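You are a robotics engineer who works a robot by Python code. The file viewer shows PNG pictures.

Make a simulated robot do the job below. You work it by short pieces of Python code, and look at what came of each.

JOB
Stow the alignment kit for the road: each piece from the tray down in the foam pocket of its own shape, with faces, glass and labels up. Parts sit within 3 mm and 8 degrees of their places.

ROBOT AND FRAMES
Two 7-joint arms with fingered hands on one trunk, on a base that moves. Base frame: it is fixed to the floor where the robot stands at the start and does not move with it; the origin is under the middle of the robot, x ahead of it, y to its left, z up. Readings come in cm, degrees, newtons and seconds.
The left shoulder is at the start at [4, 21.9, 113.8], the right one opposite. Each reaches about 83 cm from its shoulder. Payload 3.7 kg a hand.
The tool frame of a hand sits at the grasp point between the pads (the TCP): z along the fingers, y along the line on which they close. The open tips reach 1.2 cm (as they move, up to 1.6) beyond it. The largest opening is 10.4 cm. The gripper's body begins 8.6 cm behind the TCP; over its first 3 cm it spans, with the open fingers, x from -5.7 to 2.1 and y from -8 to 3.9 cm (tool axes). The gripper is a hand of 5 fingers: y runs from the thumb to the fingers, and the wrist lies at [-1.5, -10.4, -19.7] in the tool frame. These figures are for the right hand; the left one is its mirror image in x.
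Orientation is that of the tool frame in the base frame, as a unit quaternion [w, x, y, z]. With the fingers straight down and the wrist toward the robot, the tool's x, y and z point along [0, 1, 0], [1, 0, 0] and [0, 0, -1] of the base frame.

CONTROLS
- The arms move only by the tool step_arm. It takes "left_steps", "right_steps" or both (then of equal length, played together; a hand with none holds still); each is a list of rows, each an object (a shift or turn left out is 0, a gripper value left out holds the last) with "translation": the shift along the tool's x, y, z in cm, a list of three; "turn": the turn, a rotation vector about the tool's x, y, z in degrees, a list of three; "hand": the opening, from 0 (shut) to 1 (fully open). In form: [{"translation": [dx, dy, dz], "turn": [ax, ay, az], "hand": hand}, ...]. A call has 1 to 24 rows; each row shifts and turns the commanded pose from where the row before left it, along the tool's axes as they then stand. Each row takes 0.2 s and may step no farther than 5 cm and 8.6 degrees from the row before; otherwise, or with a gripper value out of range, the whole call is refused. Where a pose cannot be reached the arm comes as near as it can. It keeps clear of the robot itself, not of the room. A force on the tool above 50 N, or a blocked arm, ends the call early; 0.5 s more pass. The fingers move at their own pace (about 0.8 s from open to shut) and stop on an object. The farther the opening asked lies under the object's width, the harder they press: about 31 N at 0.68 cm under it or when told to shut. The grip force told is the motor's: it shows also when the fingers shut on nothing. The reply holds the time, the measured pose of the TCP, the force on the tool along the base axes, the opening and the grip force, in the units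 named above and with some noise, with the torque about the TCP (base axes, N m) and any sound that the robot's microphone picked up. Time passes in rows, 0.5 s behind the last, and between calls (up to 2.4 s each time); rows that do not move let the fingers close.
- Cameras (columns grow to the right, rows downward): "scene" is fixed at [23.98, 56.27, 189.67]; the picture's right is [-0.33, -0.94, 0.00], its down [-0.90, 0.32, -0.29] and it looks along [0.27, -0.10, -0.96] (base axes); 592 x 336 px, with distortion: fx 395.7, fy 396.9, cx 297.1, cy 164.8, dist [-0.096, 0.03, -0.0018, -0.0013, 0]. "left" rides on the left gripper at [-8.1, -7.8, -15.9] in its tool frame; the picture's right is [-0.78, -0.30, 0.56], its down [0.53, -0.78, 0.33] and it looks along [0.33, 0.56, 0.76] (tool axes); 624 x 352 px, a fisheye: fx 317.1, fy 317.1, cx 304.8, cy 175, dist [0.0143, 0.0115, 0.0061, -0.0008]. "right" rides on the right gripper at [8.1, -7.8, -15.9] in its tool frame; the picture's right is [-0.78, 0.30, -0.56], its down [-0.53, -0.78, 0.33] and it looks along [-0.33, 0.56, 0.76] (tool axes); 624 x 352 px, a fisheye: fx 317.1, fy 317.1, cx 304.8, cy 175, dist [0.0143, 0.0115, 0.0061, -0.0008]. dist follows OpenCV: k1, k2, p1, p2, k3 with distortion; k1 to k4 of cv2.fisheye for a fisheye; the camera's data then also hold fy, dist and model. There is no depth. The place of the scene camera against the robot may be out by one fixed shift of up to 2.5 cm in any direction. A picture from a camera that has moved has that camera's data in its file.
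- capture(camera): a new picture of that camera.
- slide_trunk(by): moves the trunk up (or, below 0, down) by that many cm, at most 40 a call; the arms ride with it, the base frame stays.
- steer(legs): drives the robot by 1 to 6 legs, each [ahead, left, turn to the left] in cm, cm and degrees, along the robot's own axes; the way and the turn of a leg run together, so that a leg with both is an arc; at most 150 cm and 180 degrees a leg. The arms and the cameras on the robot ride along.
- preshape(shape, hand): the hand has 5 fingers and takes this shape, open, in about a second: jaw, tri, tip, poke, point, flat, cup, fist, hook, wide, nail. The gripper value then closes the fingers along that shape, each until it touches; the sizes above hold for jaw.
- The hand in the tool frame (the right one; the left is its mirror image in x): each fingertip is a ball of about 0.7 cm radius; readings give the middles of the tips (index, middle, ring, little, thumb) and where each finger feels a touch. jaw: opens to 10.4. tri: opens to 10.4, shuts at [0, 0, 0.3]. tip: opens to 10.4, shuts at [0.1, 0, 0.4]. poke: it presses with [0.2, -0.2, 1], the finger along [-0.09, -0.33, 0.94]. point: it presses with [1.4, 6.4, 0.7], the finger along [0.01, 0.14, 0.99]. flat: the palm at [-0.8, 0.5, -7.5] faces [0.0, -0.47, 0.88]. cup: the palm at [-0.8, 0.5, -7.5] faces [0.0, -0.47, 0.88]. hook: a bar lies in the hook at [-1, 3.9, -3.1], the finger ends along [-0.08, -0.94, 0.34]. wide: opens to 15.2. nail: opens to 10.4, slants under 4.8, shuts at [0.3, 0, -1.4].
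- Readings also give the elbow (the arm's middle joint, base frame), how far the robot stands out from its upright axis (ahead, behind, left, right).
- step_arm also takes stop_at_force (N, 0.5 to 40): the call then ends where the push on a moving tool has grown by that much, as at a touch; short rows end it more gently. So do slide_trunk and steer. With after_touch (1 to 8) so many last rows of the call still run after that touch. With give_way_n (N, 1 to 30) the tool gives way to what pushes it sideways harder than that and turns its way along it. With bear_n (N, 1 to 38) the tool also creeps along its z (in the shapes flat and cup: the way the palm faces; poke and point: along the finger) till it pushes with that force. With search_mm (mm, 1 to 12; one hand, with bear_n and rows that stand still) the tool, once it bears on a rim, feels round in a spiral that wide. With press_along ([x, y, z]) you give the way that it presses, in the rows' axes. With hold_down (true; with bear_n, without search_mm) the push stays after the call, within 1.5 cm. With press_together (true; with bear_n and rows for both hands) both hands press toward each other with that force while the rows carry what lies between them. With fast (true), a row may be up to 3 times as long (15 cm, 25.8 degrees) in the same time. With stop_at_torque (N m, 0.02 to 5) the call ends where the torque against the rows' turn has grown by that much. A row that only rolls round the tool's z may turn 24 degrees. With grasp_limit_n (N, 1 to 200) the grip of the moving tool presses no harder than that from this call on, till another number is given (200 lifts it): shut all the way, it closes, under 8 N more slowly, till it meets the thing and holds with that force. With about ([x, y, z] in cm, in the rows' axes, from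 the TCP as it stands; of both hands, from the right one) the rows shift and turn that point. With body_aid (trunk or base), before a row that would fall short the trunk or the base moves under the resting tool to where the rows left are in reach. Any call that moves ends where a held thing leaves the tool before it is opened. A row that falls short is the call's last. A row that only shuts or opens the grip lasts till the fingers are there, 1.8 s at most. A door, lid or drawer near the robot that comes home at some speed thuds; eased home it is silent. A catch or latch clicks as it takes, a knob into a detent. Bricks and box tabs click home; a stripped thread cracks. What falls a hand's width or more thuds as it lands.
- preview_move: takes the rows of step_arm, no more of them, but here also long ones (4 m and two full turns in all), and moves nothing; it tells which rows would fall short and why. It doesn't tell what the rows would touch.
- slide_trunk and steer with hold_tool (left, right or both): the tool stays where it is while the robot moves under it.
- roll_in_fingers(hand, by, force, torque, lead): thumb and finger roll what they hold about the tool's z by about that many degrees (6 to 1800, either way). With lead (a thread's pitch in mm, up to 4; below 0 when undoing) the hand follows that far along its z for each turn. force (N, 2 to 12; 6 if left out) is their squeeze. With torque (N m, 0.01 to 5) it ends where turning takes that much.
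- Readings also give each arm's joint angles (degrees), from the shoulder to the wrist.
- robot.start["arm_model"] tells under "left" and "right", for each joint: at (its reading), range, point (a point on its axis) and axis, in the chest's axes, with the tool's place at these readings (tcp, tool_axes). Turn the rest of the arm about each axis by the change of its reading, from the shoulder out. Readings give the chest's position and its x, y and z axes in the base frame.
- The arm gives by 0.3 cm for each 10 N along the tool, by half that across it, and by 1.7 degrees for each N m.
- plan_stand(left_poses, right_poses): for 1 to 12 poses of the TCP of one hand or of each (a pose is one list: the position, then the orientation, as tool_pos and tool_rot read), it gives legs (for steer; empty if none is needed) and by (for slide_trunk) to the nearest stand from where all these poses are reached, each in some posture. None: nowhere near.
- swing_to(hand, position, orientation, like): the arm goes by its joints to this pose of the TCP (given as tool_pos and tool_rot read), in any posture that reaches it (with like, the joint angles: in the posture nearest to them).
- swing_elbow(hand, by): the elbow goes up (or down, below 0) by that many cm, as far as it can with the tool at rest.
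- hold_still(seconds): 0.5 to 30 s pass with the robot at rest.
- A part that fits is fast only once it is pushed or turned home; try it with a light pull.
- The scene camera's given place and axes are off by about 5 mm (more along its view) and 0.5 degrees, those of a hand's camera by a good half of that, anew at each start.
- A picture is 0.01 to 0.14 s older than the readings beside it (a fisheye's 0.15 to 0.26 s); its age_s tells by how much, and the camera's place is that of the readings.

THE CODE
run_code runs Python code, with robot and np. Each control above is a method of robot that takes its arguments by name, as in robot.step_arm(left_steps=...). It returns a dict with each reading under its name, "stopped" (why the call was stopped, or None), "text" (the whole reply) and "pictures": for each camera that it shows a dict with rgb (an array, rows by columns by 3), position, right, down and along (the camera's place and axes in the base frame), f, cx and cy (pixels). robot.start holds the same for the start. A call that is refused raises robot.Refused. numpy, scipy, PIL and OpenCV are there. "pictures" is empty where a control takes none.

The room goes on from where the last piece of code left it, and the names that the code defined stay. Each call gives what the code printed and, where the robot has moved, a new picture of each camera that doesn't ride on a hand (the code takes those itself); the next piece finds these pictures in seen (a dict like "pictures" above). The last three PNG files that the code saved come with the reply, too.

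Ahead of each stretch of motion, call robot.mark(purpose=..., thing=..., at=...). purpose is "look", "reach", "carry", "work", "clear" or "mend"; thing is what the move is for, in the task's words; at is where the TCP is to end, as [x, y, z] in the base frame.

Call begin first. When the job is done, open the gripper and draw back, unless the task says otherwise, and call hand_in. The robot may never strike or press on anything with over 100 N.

Request:
begin()

```text
The code runs in /workdir/runs/start0.
t: 0.0
left_tool_pos: [28.74, 42.2, 108.99]
left_tool_rot: [0.0, 0.708, 0.707, 0.0]
left_wrist_force: [0.0, 0.0, -0.8]
left_moment: [0.0, 0.01, -0.02]
left_finger_gap: 10.33
left_gripper_force: 0.0
left_shape: jaw
left_fingertips: [[-0.62, 5.79, 0.26], [1.13, 5.93, 0.4], [2.82, 5.93, -0.05], [4.3, 5.68, -1.84], [0.07, -6.0, 0.14]]
left_joint angles: [-26.4, 72.9, 76.4, 129.2, 91.6, -104.1, 23.1]
left_elbow: [1.09, 52.82, 106.99]
right_tool_pos: [42.57, 2.66, 118.03]
right_tool_rot: [0.001, 0.708, 0.707, 0.0]
right_wrist_force: [0.0, 0.5, -0.6]
right_moment: [0.0, 0.01, 0.02]
right_finger_gap: 10.35
right_gripper_force: 0.0
right_shape: jaw
right_fingertips: [[0.52, 5.77, 0.28], [-1.08, 5.97, 0.43], [-2.86, 5.89, 0.02], [-4.32, 5.72, -1.91], [-0.04, -5.89, 0.27]]
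right_joint angles: [116.1, 12.2, -72.8, 97.0, -99.1, 105.8, -98.0]
right_elbow: [31.81, -26.42, 128.12]
trunk travel left (down, up): [-37.5, 9.6]
robot x, y, heading: [-0.06, -0.19, -0.0]
stands out: [50.2, 36.0, 59.5, 32.7]
chest position: [0.18, 0.13, 113.63]
chest axes: [[1.0, 0.0, -0.0008], [0.0, 1.0, -0.002], [0.0008, 0.002, 1.0]]
at 0 s; pictures: scene
```

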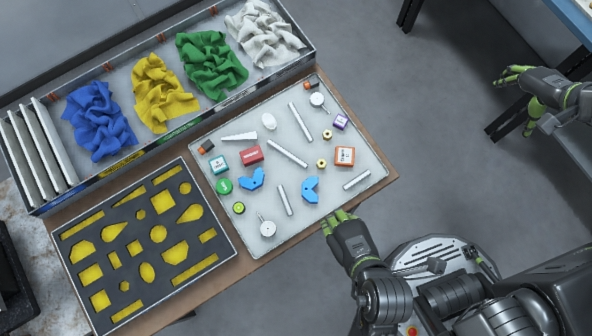

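```python
import numpy as np, cv2, json
from PIL import Image
st=robot.start
print(st.keys())
for k,v in st.items():
    if k not in('pictures','text'): print(k, v)
p=st['pictures']['scene']
print({k:v for k,v in p.items() if k!='rgb'})
im=Image.fromarray(p['rgb'])
im.crop((170,60,410,270)).resize((1440,1260),Image.BICUBIC).save('tray.png')
im.crop((30,140,260,336)).resize((1380,1176),Image.BICUBIC).save('foam.png')
r=robot.capture(camera='left')
print(r.keys()); print(r.get('text'))
pl=r['pictures']['left']
print({k:v for k,v in pl.items() if k!='rgb'})
Image.fromarray(pl['rgb']).resize((1248,704),Image.BICUBIC).save('left.png')
```

```text
dict_keys(['stopped', 'text', 't', 'left_tool_pos', 'left_tool_rot', 'left_wrist_force', 'left_moment', 'left_finger_gap', 'left_gripper_force', 'left_shape', 'left_fingertips', 'left_joint angles', 'left_elbow', 'right_tool_pos', 'right_tool_rot', 'right_wrist_force', 'right_moment', 'right_finger_gap', 'right_gripper_force', 'right_shape', 'right_fingertips', 'right_joint angles', 'right_elbow', 'trunk travel left (down, up)', 'robot x, y, heading', 'stands out', 'chest position', 'chest axes', 'pictures', 'arm_model'])
stopped None
t 0.0
left_tool_pos [28.74, 42.2, 108.99]
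left_tool_rot [0.0, 0.708, 0.707, 0.0]
left_wrist_force [0.0, 0.0, -0.8]
left_moment [0.0, 0.01, -0.02]
left_finger_gap 10.33
left_gripper_force 0.0
left_shape jaw
left_fingertips [[-0.62, 5.79, 0.26], [1.13, 5.93, 0.4], [2.82, 5.93, -0.05], [4.3, 5.68, -1.84], [0.07, -6.0, 0.14]]
left_joint angles [-26.4, 72.9, 76.4, 129.2, 91.6, -104.1, 23.1]
left_elbow [1.09, 52.82, 106.99]
right_tool_pos [42.57, 2.66, 118.03]
right_tool_rot [0.001, 0.708, 0.707, 0.0]
right_wrist_force [0.0, 0.5, -0.6]
right_moment [0.0, 0.01, 0.02]
right_finger_gap 10.35
right_gripper_force 0.0
right_shape jaw
right_fingertips [[0.52, 5.77, 0.28], [-1.08, 5.97, 0.43], [-2.86, 5.89, 0.02], [-4.32, 5.72, -1.91], [-0.04, -5.89, 0.27]]
right_joint angles [116.1, 12.2, -72.8, 97.0, -99.1, 105.8, -98.0]
right_elbow [31.81, -26.42, 128.12]
trunk travel left (down, up) [-37.5, 9.6]
robot x, y, heading [-0.06, -0.19, -0.0]
stands out [50.2, 36.0, 59.5, 32.7]
chest position [0.18, 0.13, 113.63]
chest axes [[1.0, 0.0, -0.0008], [0.0, 1.0, -0.002], [0.0008, 0.002, 1.0]]
arm_model {'left': {'at': [-26.38, 72.91, 76.39, 129.16, 91.63, -104.06, 23.1], 'range': [[-66.0, 170.0], [-23.0, 147.0], [-147.0, 147.0], [2.0, 144.0], [-164.0, 164.0], [-115.0, 115.0], [-172.0, 172.0]], 'point': [[3.91, 14.83, 0.09], [3.91, 21.68, 0.11], [2.67, 30.78, -2.38], [1.02, 52.59, -6.73], [6.91, 50.83, 0.63], [18.16, 43.2, 15.17], [21.48, 43.21, 10.78]], 'axis': [[0.0, -1.0, -0.002], [0.8962, 0.0009, -0.4436], [0.1303, -0.9564, 0.2614], [0.7713, -0.0678, -0.6329], [-0.5654, 0.3836, -0.7302], [-0.3141, -0.9187, -0.2394], [-0.6025, -0.002, 0.7982]], 'slides': [False, False, False, False, False, False, False], 'tcp': [28.62, 41.75, -4.55], 'tool_axes': [[0.0011, 1.0, 0.0033], [1.0, -0.0011, 0.0008], [0.0008, 0.0033, -1.0]]}, 'right': {'at':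 [116.12, 12.17, -72.77, 97.04, -99.09, 105.82, -97.96], 'range': [[-66.0, 170.0], [-23.0, 147.0], [-147.0, 147.0], [2.0, 144.0], [-164.0, 164.0], [-115.0, 115.0], [-172.0, 172.0]], 'point': [[3.91, -15.3, 0.03], [3.91, -22.15, 0.02], [12.26, -24.16, 4.11], [31.84, -27.0, 14.39], [33.05, -18.27, 18.15], [31.9, 0.68, 24.15], [35.22, 0.69, 19.76]], 'axis': [[0.0, -1.0, -0.002], [0.441, 0.0018, -0.8975], [0.8773, -0.2118, 0.4306], [-0.4772, -0.2913, 0.8291], [-0.0577, 0.9518, 0.3012], [-0.7904, 0.1407, -0.5962], [0.6025, 0.0026, -0.7981]], 'slides': [False, False, False, False, False, False, False], 'tcp': [42.37, 2.24, 4.44], 'tool_axes': [[0.0002, 1.0, 0.0034], [1.0, -0.0002, 0.0008], [0.0008, 0.0034, -1.0]]}}
{'position': array([ 23.98,  56.27, 189.67]), 'right': array([-0.3307, -0.9437,  0.    ]), 'down': array([-0.9034,  0.3166, -0.2891]), 'along': array([ 0.2729, -0.0956, -0.9573]), 'f': 395.7, 'cx': 297.1, 'cy': 164.8, 'fy': 396.9, 'dist': array([-0.096 ,  0.03  , -0.0018, -0.0013,  0.    ]), 'model': 'radial', 'age_s': 0.113}
dict_keys(['stopped', 'text', 'taken', 'pictures'])
taken
{'position': array([ 20.77,  34.18, 124.9 ]), 'right': array([-0.2979, -0.7761, -0.5558]), 'down': array([-0.7757,  0.5361, -0.3329]), 'along': array([ 0.5564,  0.3319, -0.7617]), 'f': 317.1, 'cx': 304.8, 'cy': 175.0, 'fy': 317.1, 'dist': array([ 0.0143,  0.0115,  0.0061, -0.0008]), 'model': 'fisheye', 'age_s': 0.185}
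at 0 s; pictures: tray.png, foam.png, left.png
```

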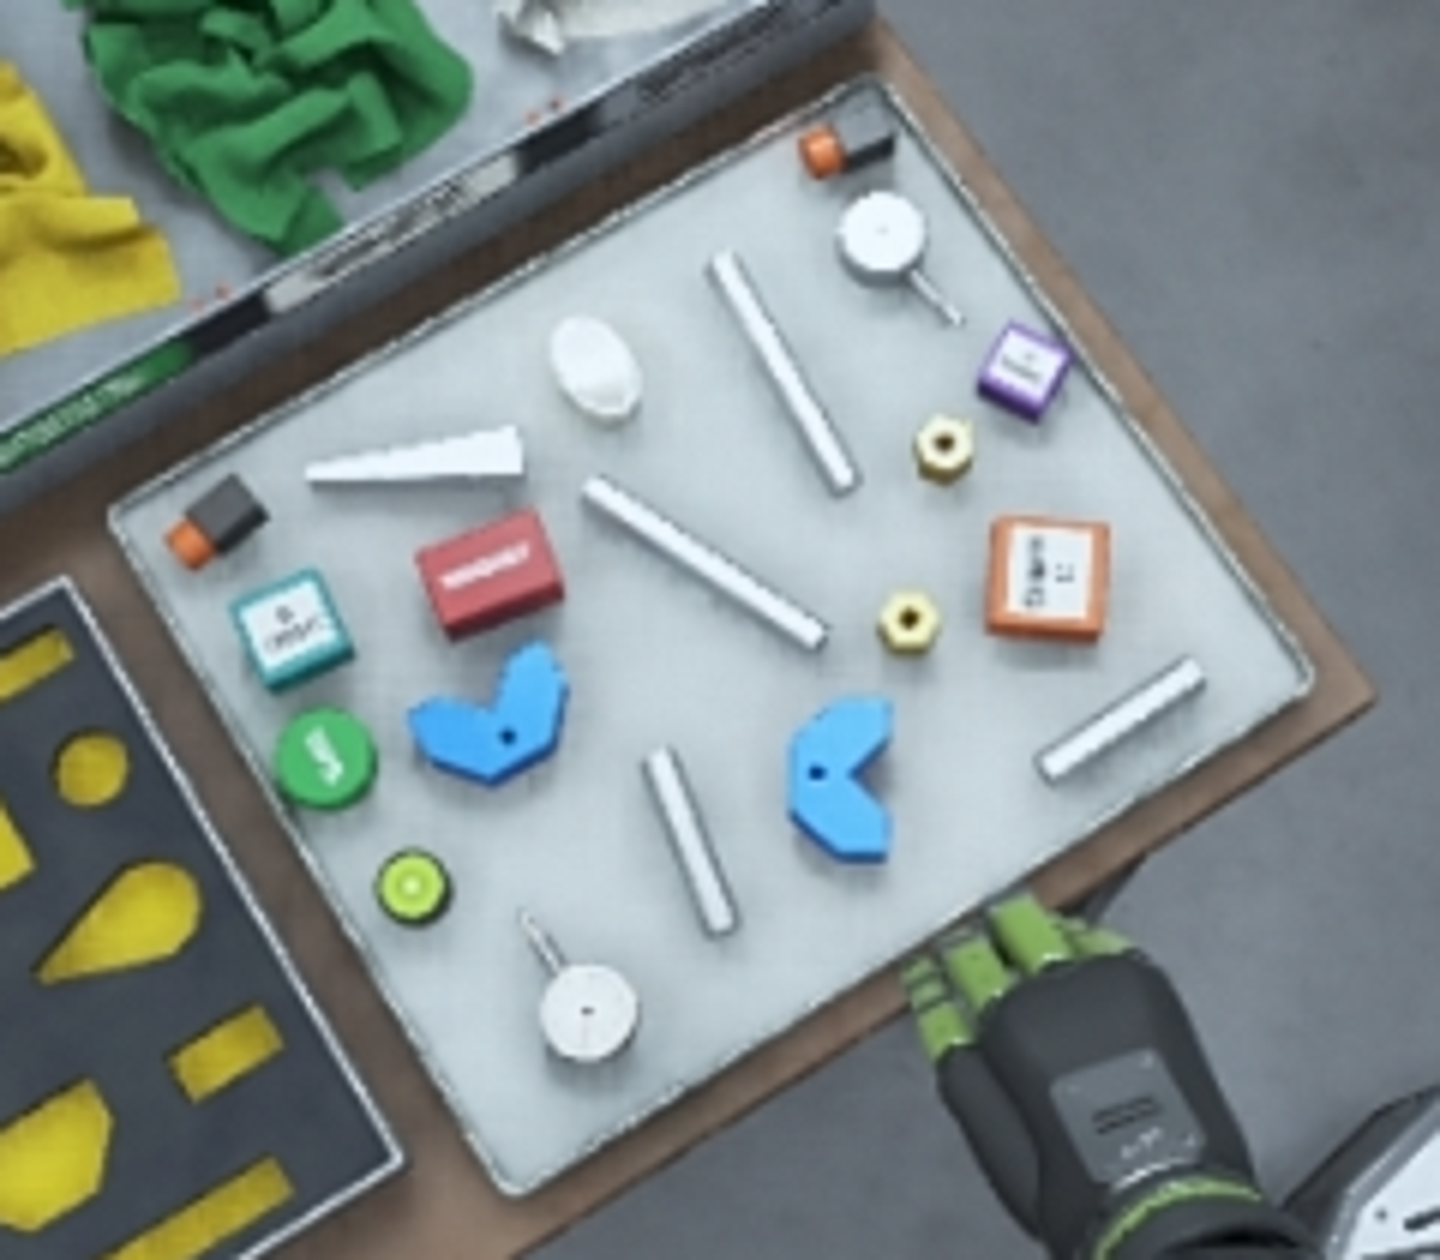

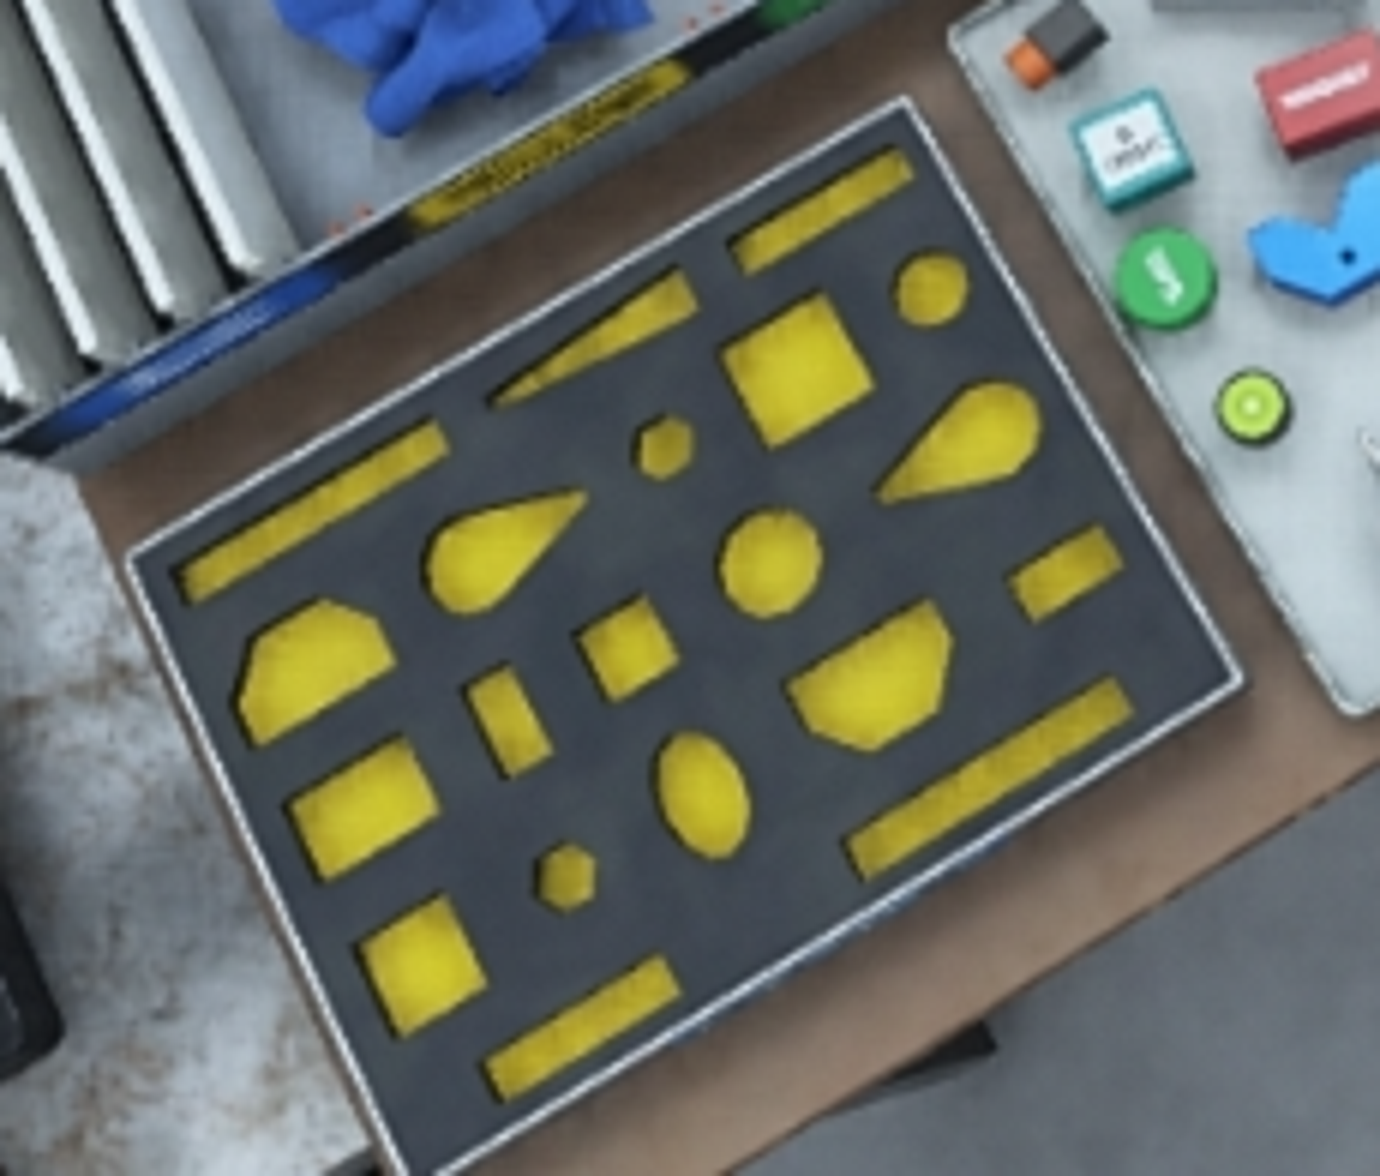

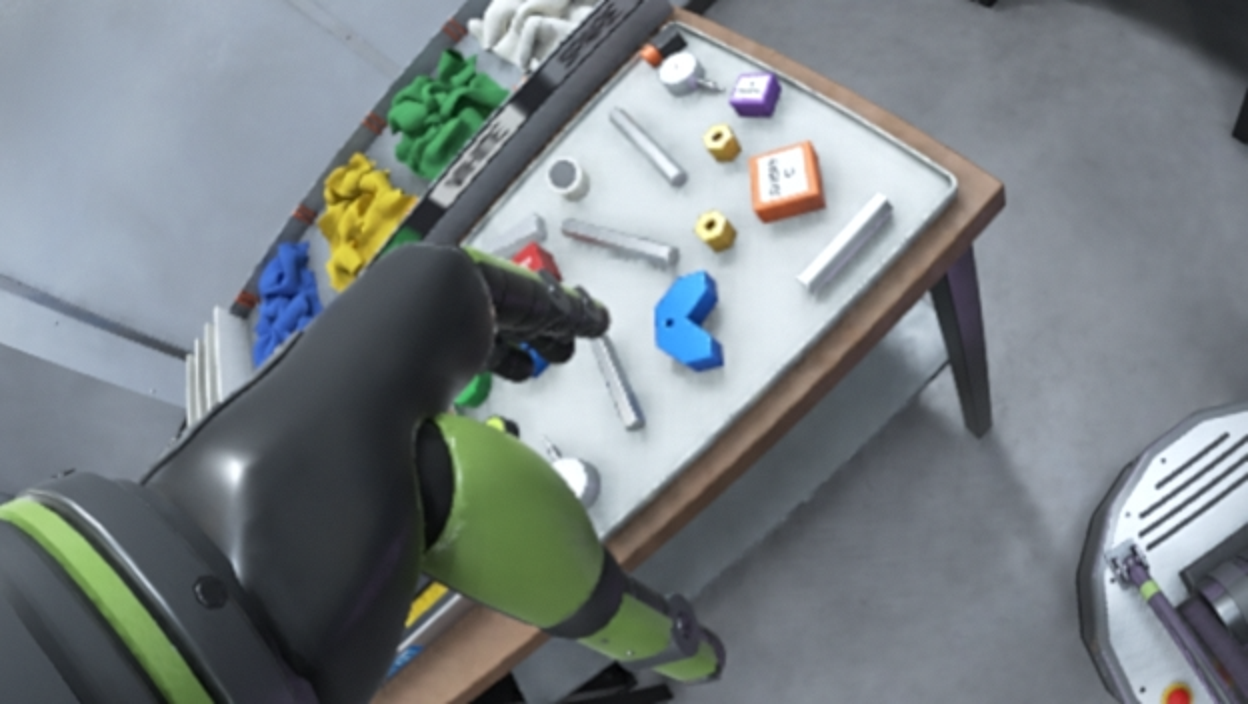

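```python
import time, os, pickle
from scipy.spatial.transform import Rotation as Rot
def q2R(q): return Rot.from_quat([q[1],q[2],q[3],q[0]]).as_matrix()
def R2q(R):
    q=Rot.from_matrix(R).as_quat(); return [q[3],q[0],q[1],q[2]]
def grab(cam,n=6):
    ims=[];ps=[]
    for i in range(n):
        p=robot.capture(camera=cam)['pictures'][cam]; ims.append(p['rgb'].astype(np.float32)); ps.append(p)
    p=dict(ps[-1]); p['img']=np.mean(ims,0); p['all']=ims; p['poses']=[(q['position'],q['right'],q['down'],q['along']) for q in ps]
    return p
t=time.time()
S0=grab('scene',12); print(time.time()-t)
L0=grab('left',12); R0=grab('right',4)
print([np.std(a-S0['img']) for a in S0['all']])
print([np.std(a-L0['img']) for a in L0['all']])
for q in L0['poses'][:5]: print(q)
def save(img,name,box=None,s=4):
    im=Image.fromarray(np.clip(img,0,255).astype(np.uint8))
    if box: im=im.crop(box)
    im.resize((int(im.width*s),int(im.height*s)),Image.BICUBIC).save(name)
save(S0['img'],'a.png',(170,60,410,270),6)
save(L0['img'],'b.png',(220,0,510,280),5)
save(R0['img'],'c.png',None,2)
print(os.cpu_count())
```

```text
5.316906452178955
[np.float32(0.7326921), np.float32(0.732987), np.float32(0.73292005), np.float32(0.73359513), np.float32(0.732935), np.float32(0.7322719), np.float32(0.7321625), np.float32(0.73140615), np.float32(0.732505), np.float32(0.73370945), np.float32(0.7328059), np.float32(0.73275816)]
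[np.float32(2.4645348), np.float32(1.1309695), np.float32(0.90073854), np.float32(1.1078516), np.float32(0.7722542), np.float32(1.0052197), np.float32(1.4652094), np.float32(3.0328465), np.float32(2.3118675), np.float32(0.8754108), np.float32(2.7160795), np.float32(1.4944305)]
(array([ 20.77,  34.18, 124.9 ]), array([-0.2979, -0.7761, -0.5558]), array([-0.7757,  0.5361, -0.3329]), array([ 0.5564,  0.3319, -0.7617]))
(array([ 20.77,  34.18, 124.9 ]), array([-0.2979, -0.7761, -0.5558]), array([-0.7757,  0.5361, -0.3329]), array([ 0.5564,  0.3319, -0.7617]))
(array([ 20.77,  34.18, 124.9 ]), array([-0.2979, -0.7761, -0.5558]), array([-0.7757,  0.5361, -0.3329]), array([ 0.5564,  0.3319, -0.7617]))
(array([ 20.77,  34.18, 124.9 ]), array([-0.2979, -0.7761, -0.5558]), array([-0.7757,  0.5361, -0.3329]), array([ 0.5564,  0.3319, -0.7617]))
(array([ 20.77,  34.18, 124.9 ]), array([-0.2979, -0.7761, -0.5558]), array([-0.7757,  0.5361, -0.3329]), array([ 0.5564,  0.3319, -0.7617]))
2
at 0 s; pictures: a.png, b.png, c.png
```

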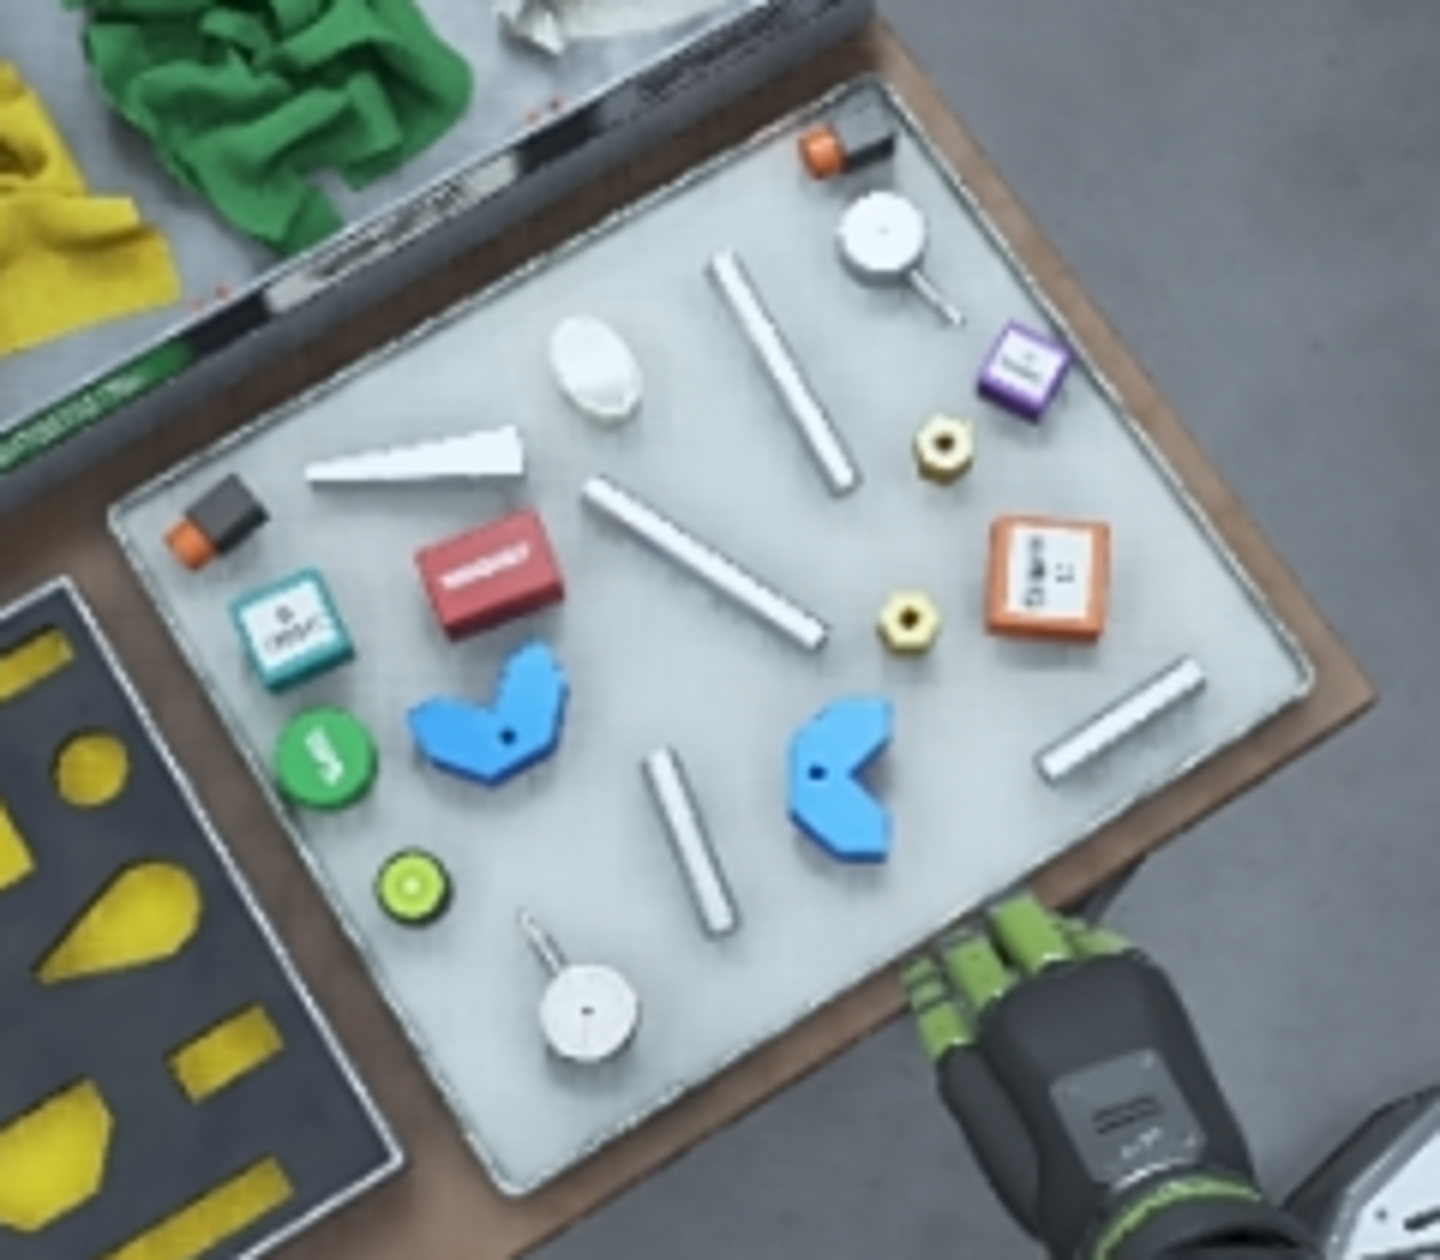

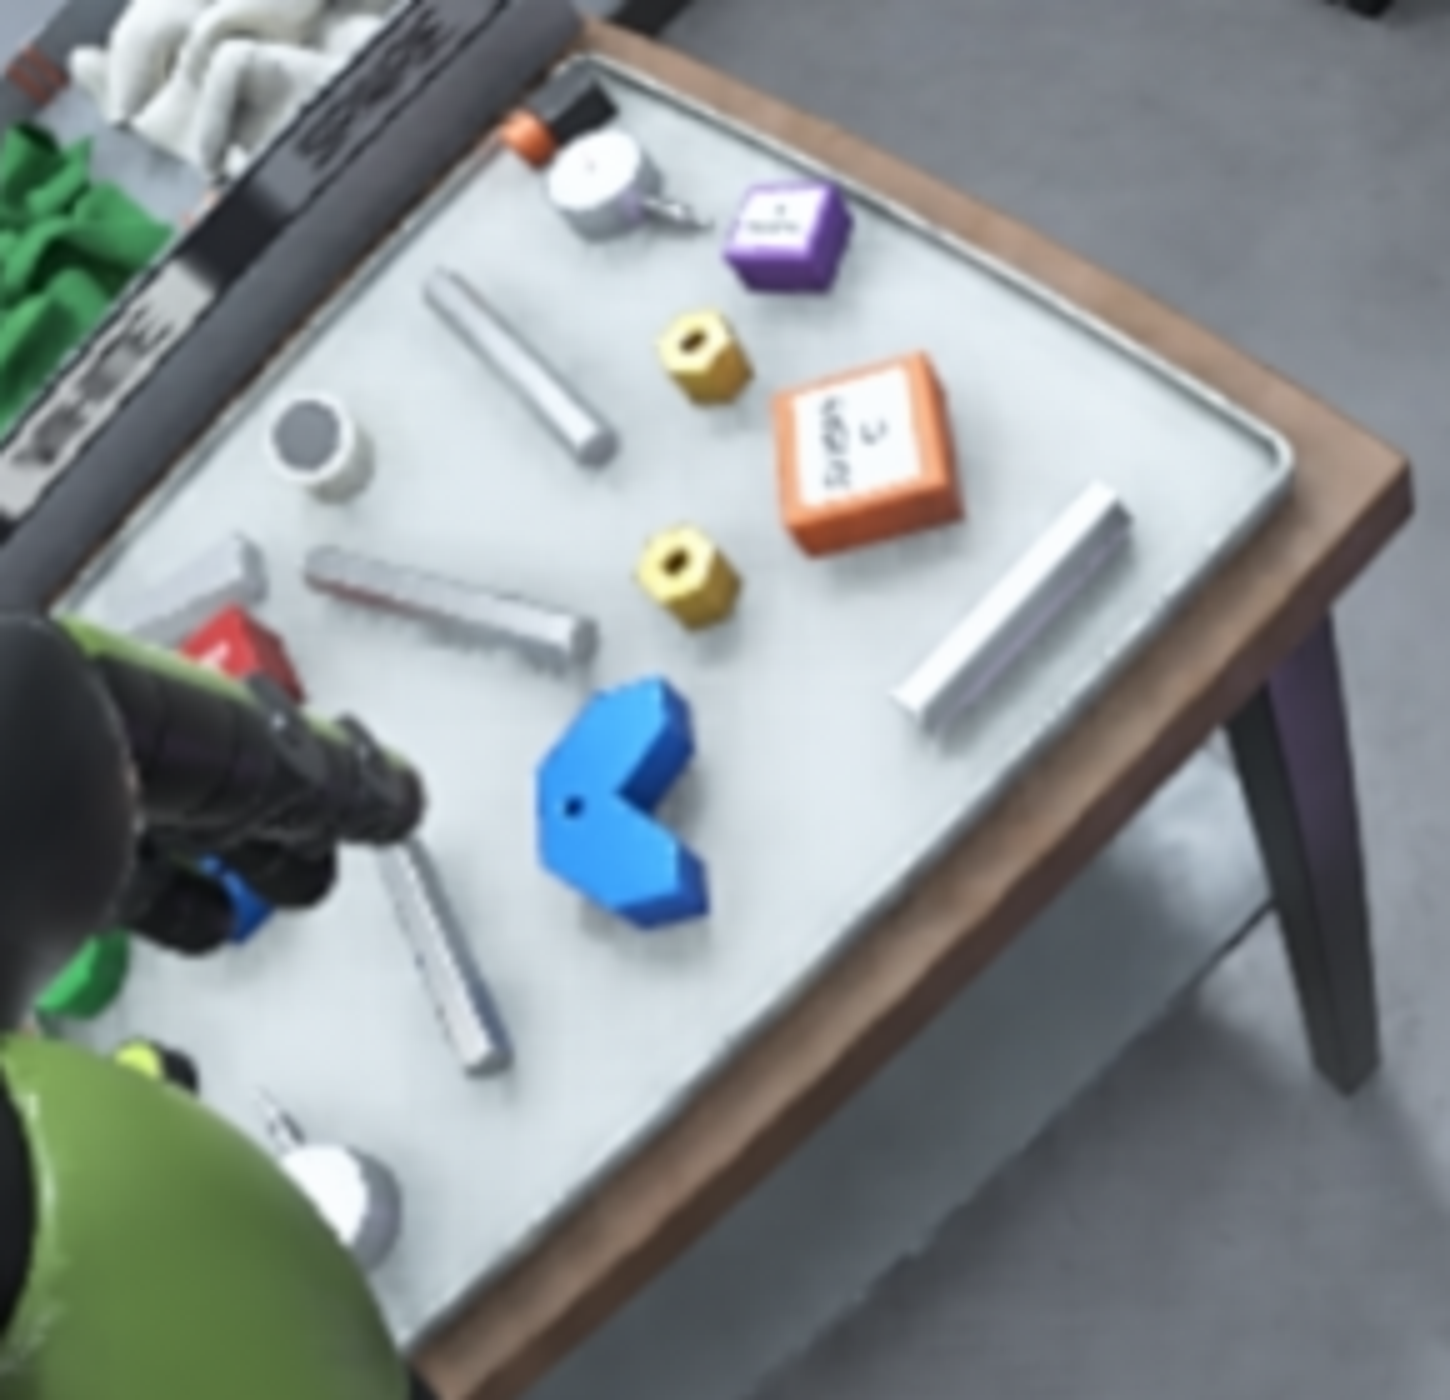

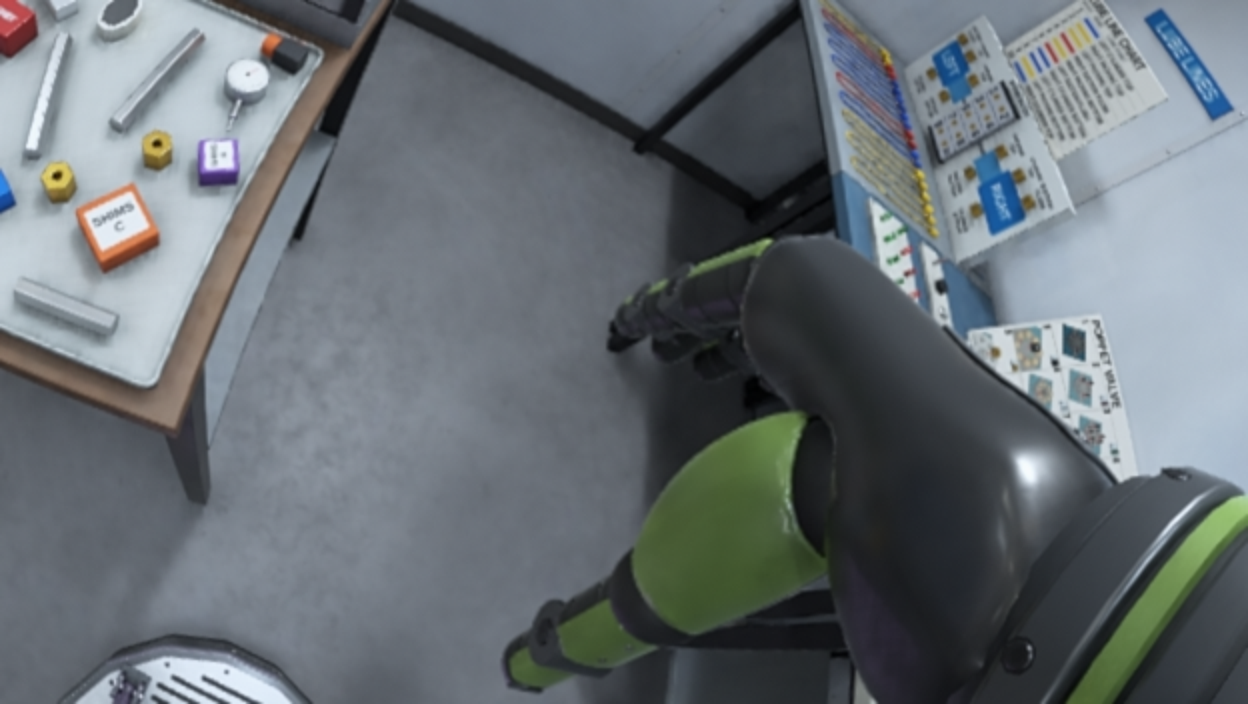

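```python
from scipy.optimize import least_squares
class Cam:
    def __init__(s,p,pos=None,R=None):
        s.pos=np.array(p['position'],float) if pos is None else np.array(pos,float)
        if R is None:
            R=np.array([p['right'],p['down'],p['along']],float).T
            u,_,vt=np.linalg.svd(R); R=u@vt
        s.R=R; s.fx=p['f']; s.fy=p.get('fy',p['f']); s.cx=p['cx']; s.cy=p['cy']; s.d=np.array(p['dist'],float); s.model=p['model']; s.p=p
        s.img=p.get('img',p['rgb'].astype(np.float32))
    def proj(s,P):
        P=np.asarray(P,float); c=(P-s.pos)@s.R
        if s.model=='fisheye':
            r=np.hypot(c[...,0],c[...,1])+1e-12; th=np.arctan2(r,c[...,2]); k=s.d
            td=th*(1+k[0]*th**2+k[1]*th**4+k[2]*th**6+k[3]*th**8)
            x=td*c[...,0]/r; y=td*c[...,1]/r
        else:
            a=c[...,0]/c[...,2]; b=c[...,1]/c[...,2]; r2=a*a+b*b; k1,k2,p1,p2,k3=s.d
            f=1+k1*r2+k2*r2**2+k3*r2**3
            x=a*f+2*p1*a*b+p2*(r2+2*a*a); y=b*f+p1*(r2+2*b*b)+2*p2*a*b
        return np.stack([s.fx*x+s.cx,s.fy*y+s.cy],-1)
    def ray(s,uv):
        uv=np.asarray(uv,float); x=(uv[...,0]-s.cx)/s.fx; y=(uv[...,1]-s.cy)/s.fy
        if s.model=='fisheye':
            td=np.hypot(x,y)+1e-12; th=td.copy(); k=s.d
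            for i in range(20): th=td/(1+k[0]*th**2+k[1]*th**4+k[2]*th**6+k[3]*th**8)
            c=np.stack([np.sin(th)*x/td,np.sin(th)*y/td,np.cos(th)],-1)
        else:
            a=x.copy();b=y.copy(); k1,k2,p1,p2,k3=s.d
            for i in range(30):
                r2=a*a+b*b; f=1+k1*r2+k2*r2**2+k3*r2**3
                a,b=(x-2*p1*a*b-p2*(r2+2*a*a))/f,(y-p1*(r2+2*b*b)-2*p2*a*b)/f
            c=np.stack([a,b,np.ones_like(a)],-1); c/=np.linalg.norm(c,axis=-1,keepdims=True)
        return c@s.R.T
    def onz(s,uv,z):
        d=s.ray(uv); t=(z-s.pos[2])/d[...,2]; return s.pos+d*t[...,None]
def tri(obs):
    A=np.zeros((3,3));b=np.zeros(3)
    for c,uv in obs:
        d=c.ray(uv); M=np.eye(3)-np.outer(d,d); A+=M; b+=M@c.pos
    P=np.linalg.solve(A,b); return P,[np.round(c.proj(P)-uv,1) for c,uv in obs]
cS,cL,cR=Cam(S0),Cam(L0),Cam(R0)
fa=lambda x,y:np.array([x/6+170-.5,y/6+60-.5]); fb=lambda x,y:np.array([x/5+220-.5,y/5-.5]); fc=lambda x,y:np.array([x/2-.5,y/2-.5])
F={'nutA':(fa(944,442),fb(693,343),fc(157,145)),'nutB':(fa(909,619),fb(675,564),fc(59,173)),'brA':(fa(817,772),fb(573,806),None),
 'dialA':(fa(882,231),fb(591,166),fc(245,75)),'tc':(fa(1378,697),fb(1410,465),fc(176,432))}
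np.set_printoptions(precision=2,suppress=True,linewidth=160)
for k,(a,b,c) in F.items():
    print(k,'SL',tri([(cS,a),(cL,b)]))
    if c is not None: print('   LR',tri([(cL,b),(cR,c)]))
```

```text
nutA SL (array([58.92, 34.94, 88.23]), [array([ 1.4, -1.2]), array([-1.5,  2.7])])
   LR (array([59.65, 34.47, 87.8 ]), [array([0.1, 0. ]), array([-0. , -0.1])])
nutB SL (array([51.67, 39.34, 88.08]), [array([ 1.5, -1.6]), array([-1.6,  3.5])])
   LR (array([52.54, 39.01, 87.68]), [array([-1. , -0.3]), array([0.1, 1. ])])
brA SL (array([46.63, 45.6 , 87.65]), [array([ 1.2, -2. ]), array([-1.2,  3.9])])
dialA SL (array([69.71, 33.98, 88.46]), [array([ 1.5, -1.1]), array([-1.5,  2.3])])
   LR (array([70.21, 33.49, 88.33]), [array([0., 0.]), array([-0., -0.])])
tc SL (array([41.16, 20.61, 87.19]), [array([ 1.4, -0.5]), array([-2.1,  1.8])])
   LR (array([42.46, 19.28, 84.78]), [array([0.3, 0.1]), array([-0. , -0.4])])
at 0 s; pictures: none, as the robot has not moved
```

```python
pts={k:tri([(cL,b),(cR,c)])[0] for k,(a,b,c) in F.items() if c is not None}
def res(x):
    c=Cam(S0,pos=cS.pos+x); return np.concatenate([c.proj(pts[k])-F[k][0] for k in pts]+[x*0.2])
o=least_squares(res,np.zeros(3)); print(o.x,o.fun)
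cS1=Cam(S0,pos=cS.pos+o.x)
def ortho(c,z,x0,x1,y0,y1,ppc=10,grid=10,T=None,interp=cv2.INTER_CUBIC):
    # picture: up = +x, left = +y (in frame T if given)
    xs=x1-(np.arange(int((x1-x0)*ppc))+.5)/ppc; ys=y1-(np.arange(int((y1-y0)*ppc))+.5)/ppc
    X,Y=np.meshgrid(xs,ys,indexing='ij'); P=np.stack([X,Y,np.full_like(X,z)],-1)
    if T is not None: P=P@T[0].T+T[1]
    uv=c.proj(P).astype(np.float32)
    im=cv2.remap(c.img,uv[...,0],uv[...,1],interp); im=np.clip(im,0,255).astype(np.uint8).copy()
    if grid:
        for gx in np.arange(np.ceil(x0/grid)*grid,x1,grid):
            r=int((x1-gx)*ppc); cv2.line(im,(0,r),(12,r),(255,0,0),1); cv2.putText(im,'%g'%gx,(14,r+4),0,.45,(255,0,0),1)
            for gy in np.arange(np.ceil(y0/grid)*grid,y1,grid):
                cv2.drawMarker(im,(int((y1-gy)*ppc),r),(255,0,0),cv2.MARKER_CROSS,5,1)
        for gy in np.arange(np.ceil(y0/grid)*grid,y1,grid):
            cc=int((y1-gy)*ppc); cv2.line(im,(cc,0),(cc,12),(255,0,0),1); cv2.putText(im,'%g'%gy,(cc-10,26),0,.45,(255,0,0),1)
    return im
Image.fromarray(ortho(cS1,86,0,110,-10,130,10)).save('a.png')
save(S0['img'],'b.png',None,2.5)
```

```text
[ 1.02 -1.02 -0.59] [-0.02  0.17 -0.73 -0.51  0.48  0.35  0.31  0.    0.2  -0.2  -0.12]
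at 0 s; pictures: a.png, b.png
```

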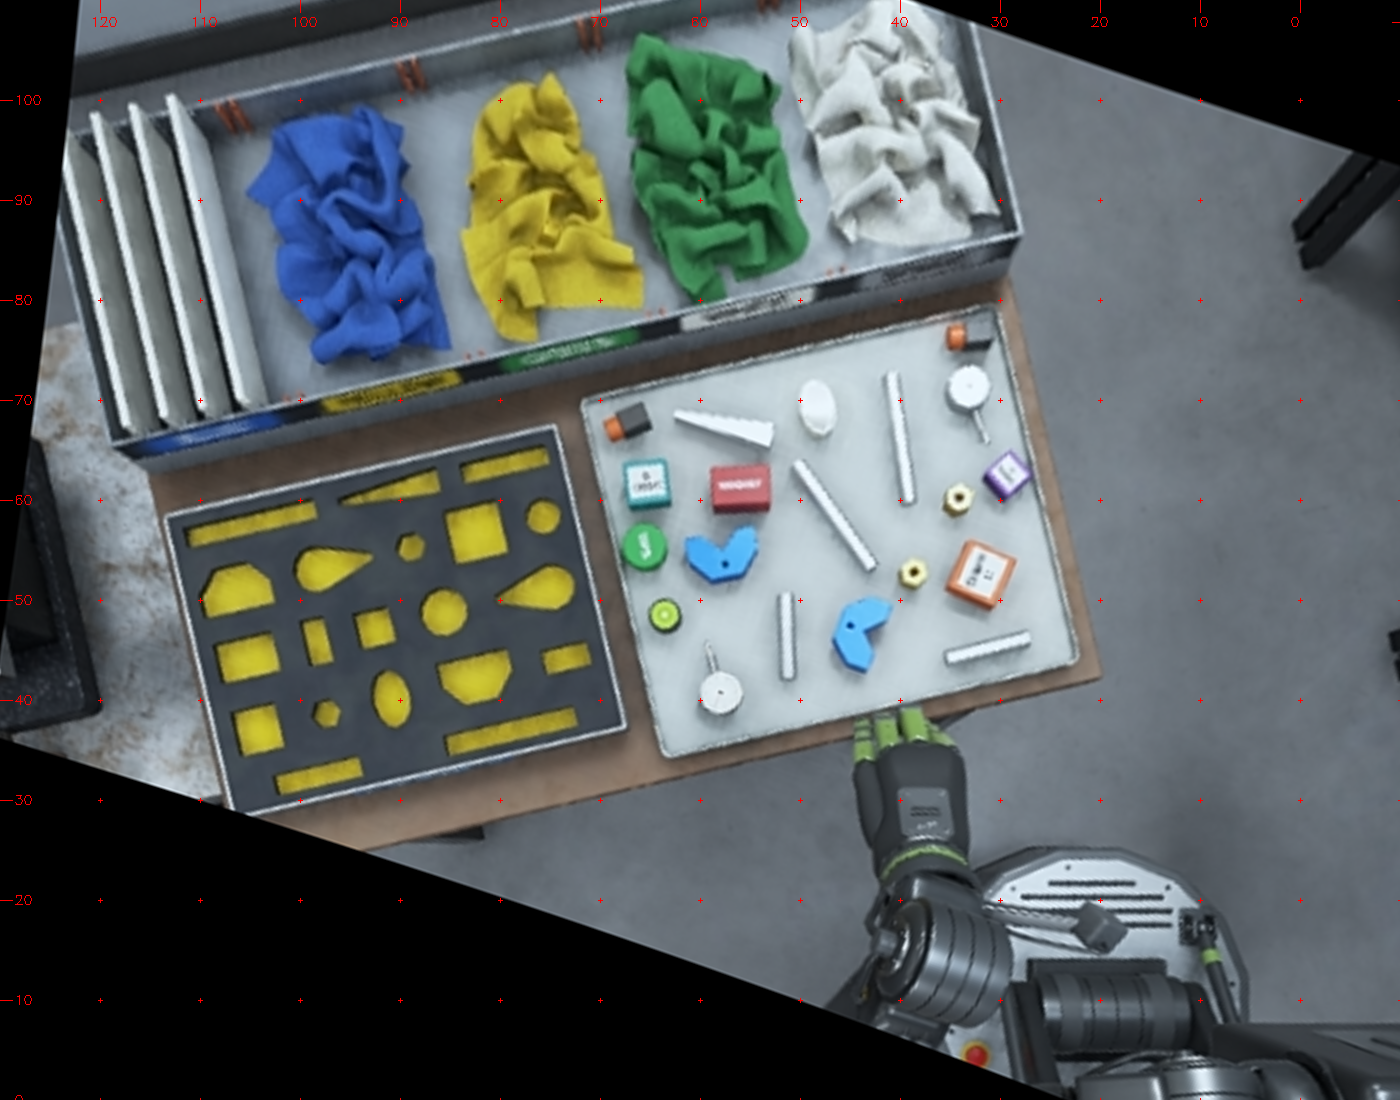

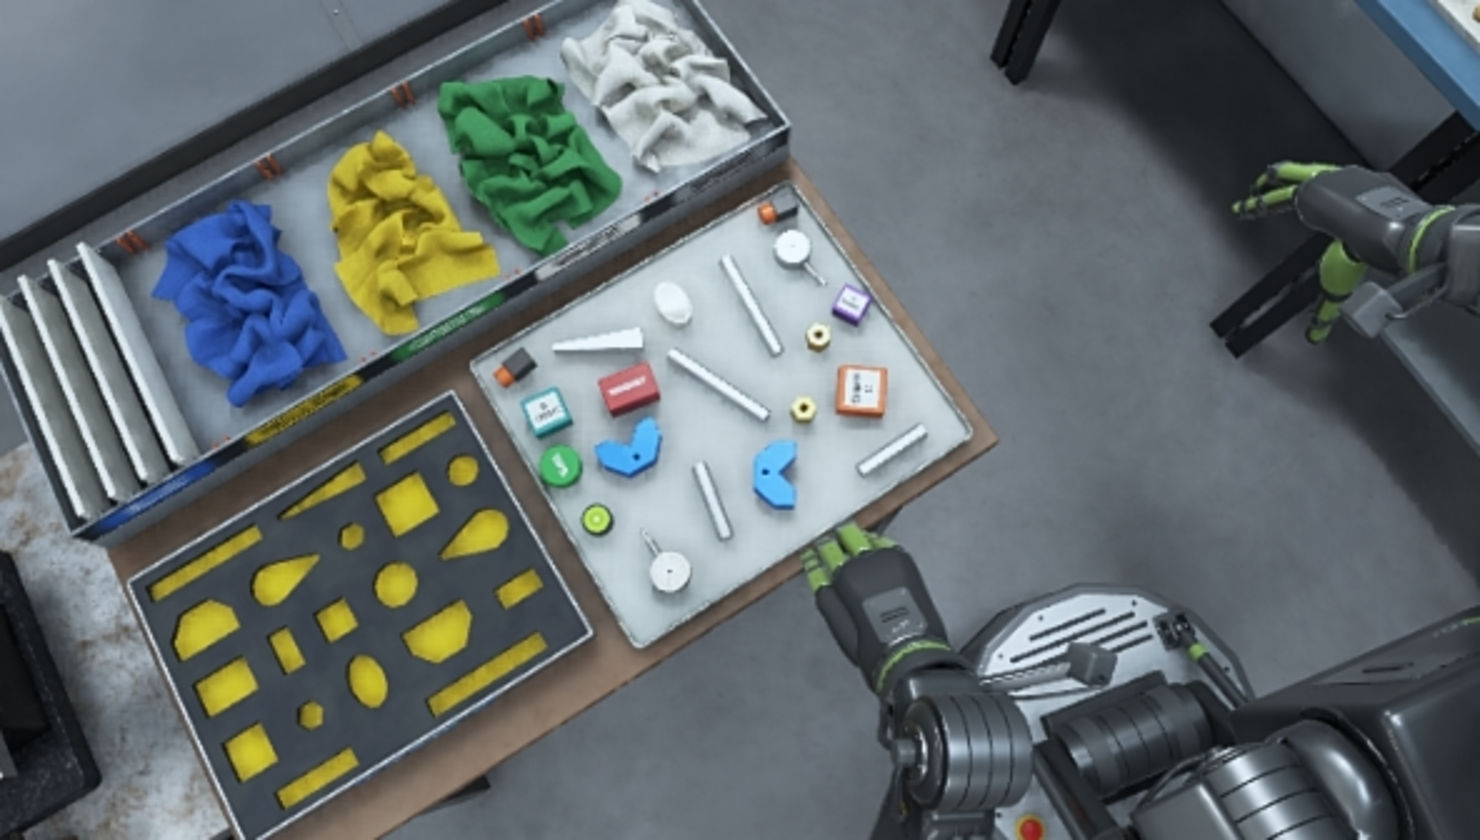

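```python
th=np.radians(13.2)
def Rz(a): return np.array([[np.cos(a),-np.sin(a),0],[np.sin(a),np.cos(a),0],[0,0,1.]])
TT=(Rz(th),np.array([42.4,19.5,0.]))
t2w=lambda P:np.asarray(P,float)@TT[0].T+TT[1]
w2t=lambda P:(np.asarray(P,float)-TT[1])@TT[0]
Image.fromarray(ortho(cS1,87.5,-3,47,-3,50,26,5,TT)).save('a.png')
Image.fromarray(ortho(cS1,87.5,-3,47,44,97,26,5,TT)).save('b.png')
print('leg foot',w2t(cL.onz(fb(1350,1095),0)), w2t(cR.onz(fc(200,503),0)))
print('bin corner', tri([(cS1,np.array([790/2.5-.5,125/2.5-.5])),(cL,fb(590,0))]))
Image.fromarray(np.vstack([ortho(cL,87.5,-3,47,-3,50,14,5,TT),ortho(cR,87.5,-3,47,-3,50,14,5,TT)])).save('c.png')
```

```text
leg foot [4.75 3.56 0.  ] [4.23 1.63 0.  ]
bin corner (array([87.92, 27.74, 83.48]), [array([-1.7,  1.1]), array([ 1.4, -2.1])])
at 0 s; pictures: a.png, b.png, c.png
```

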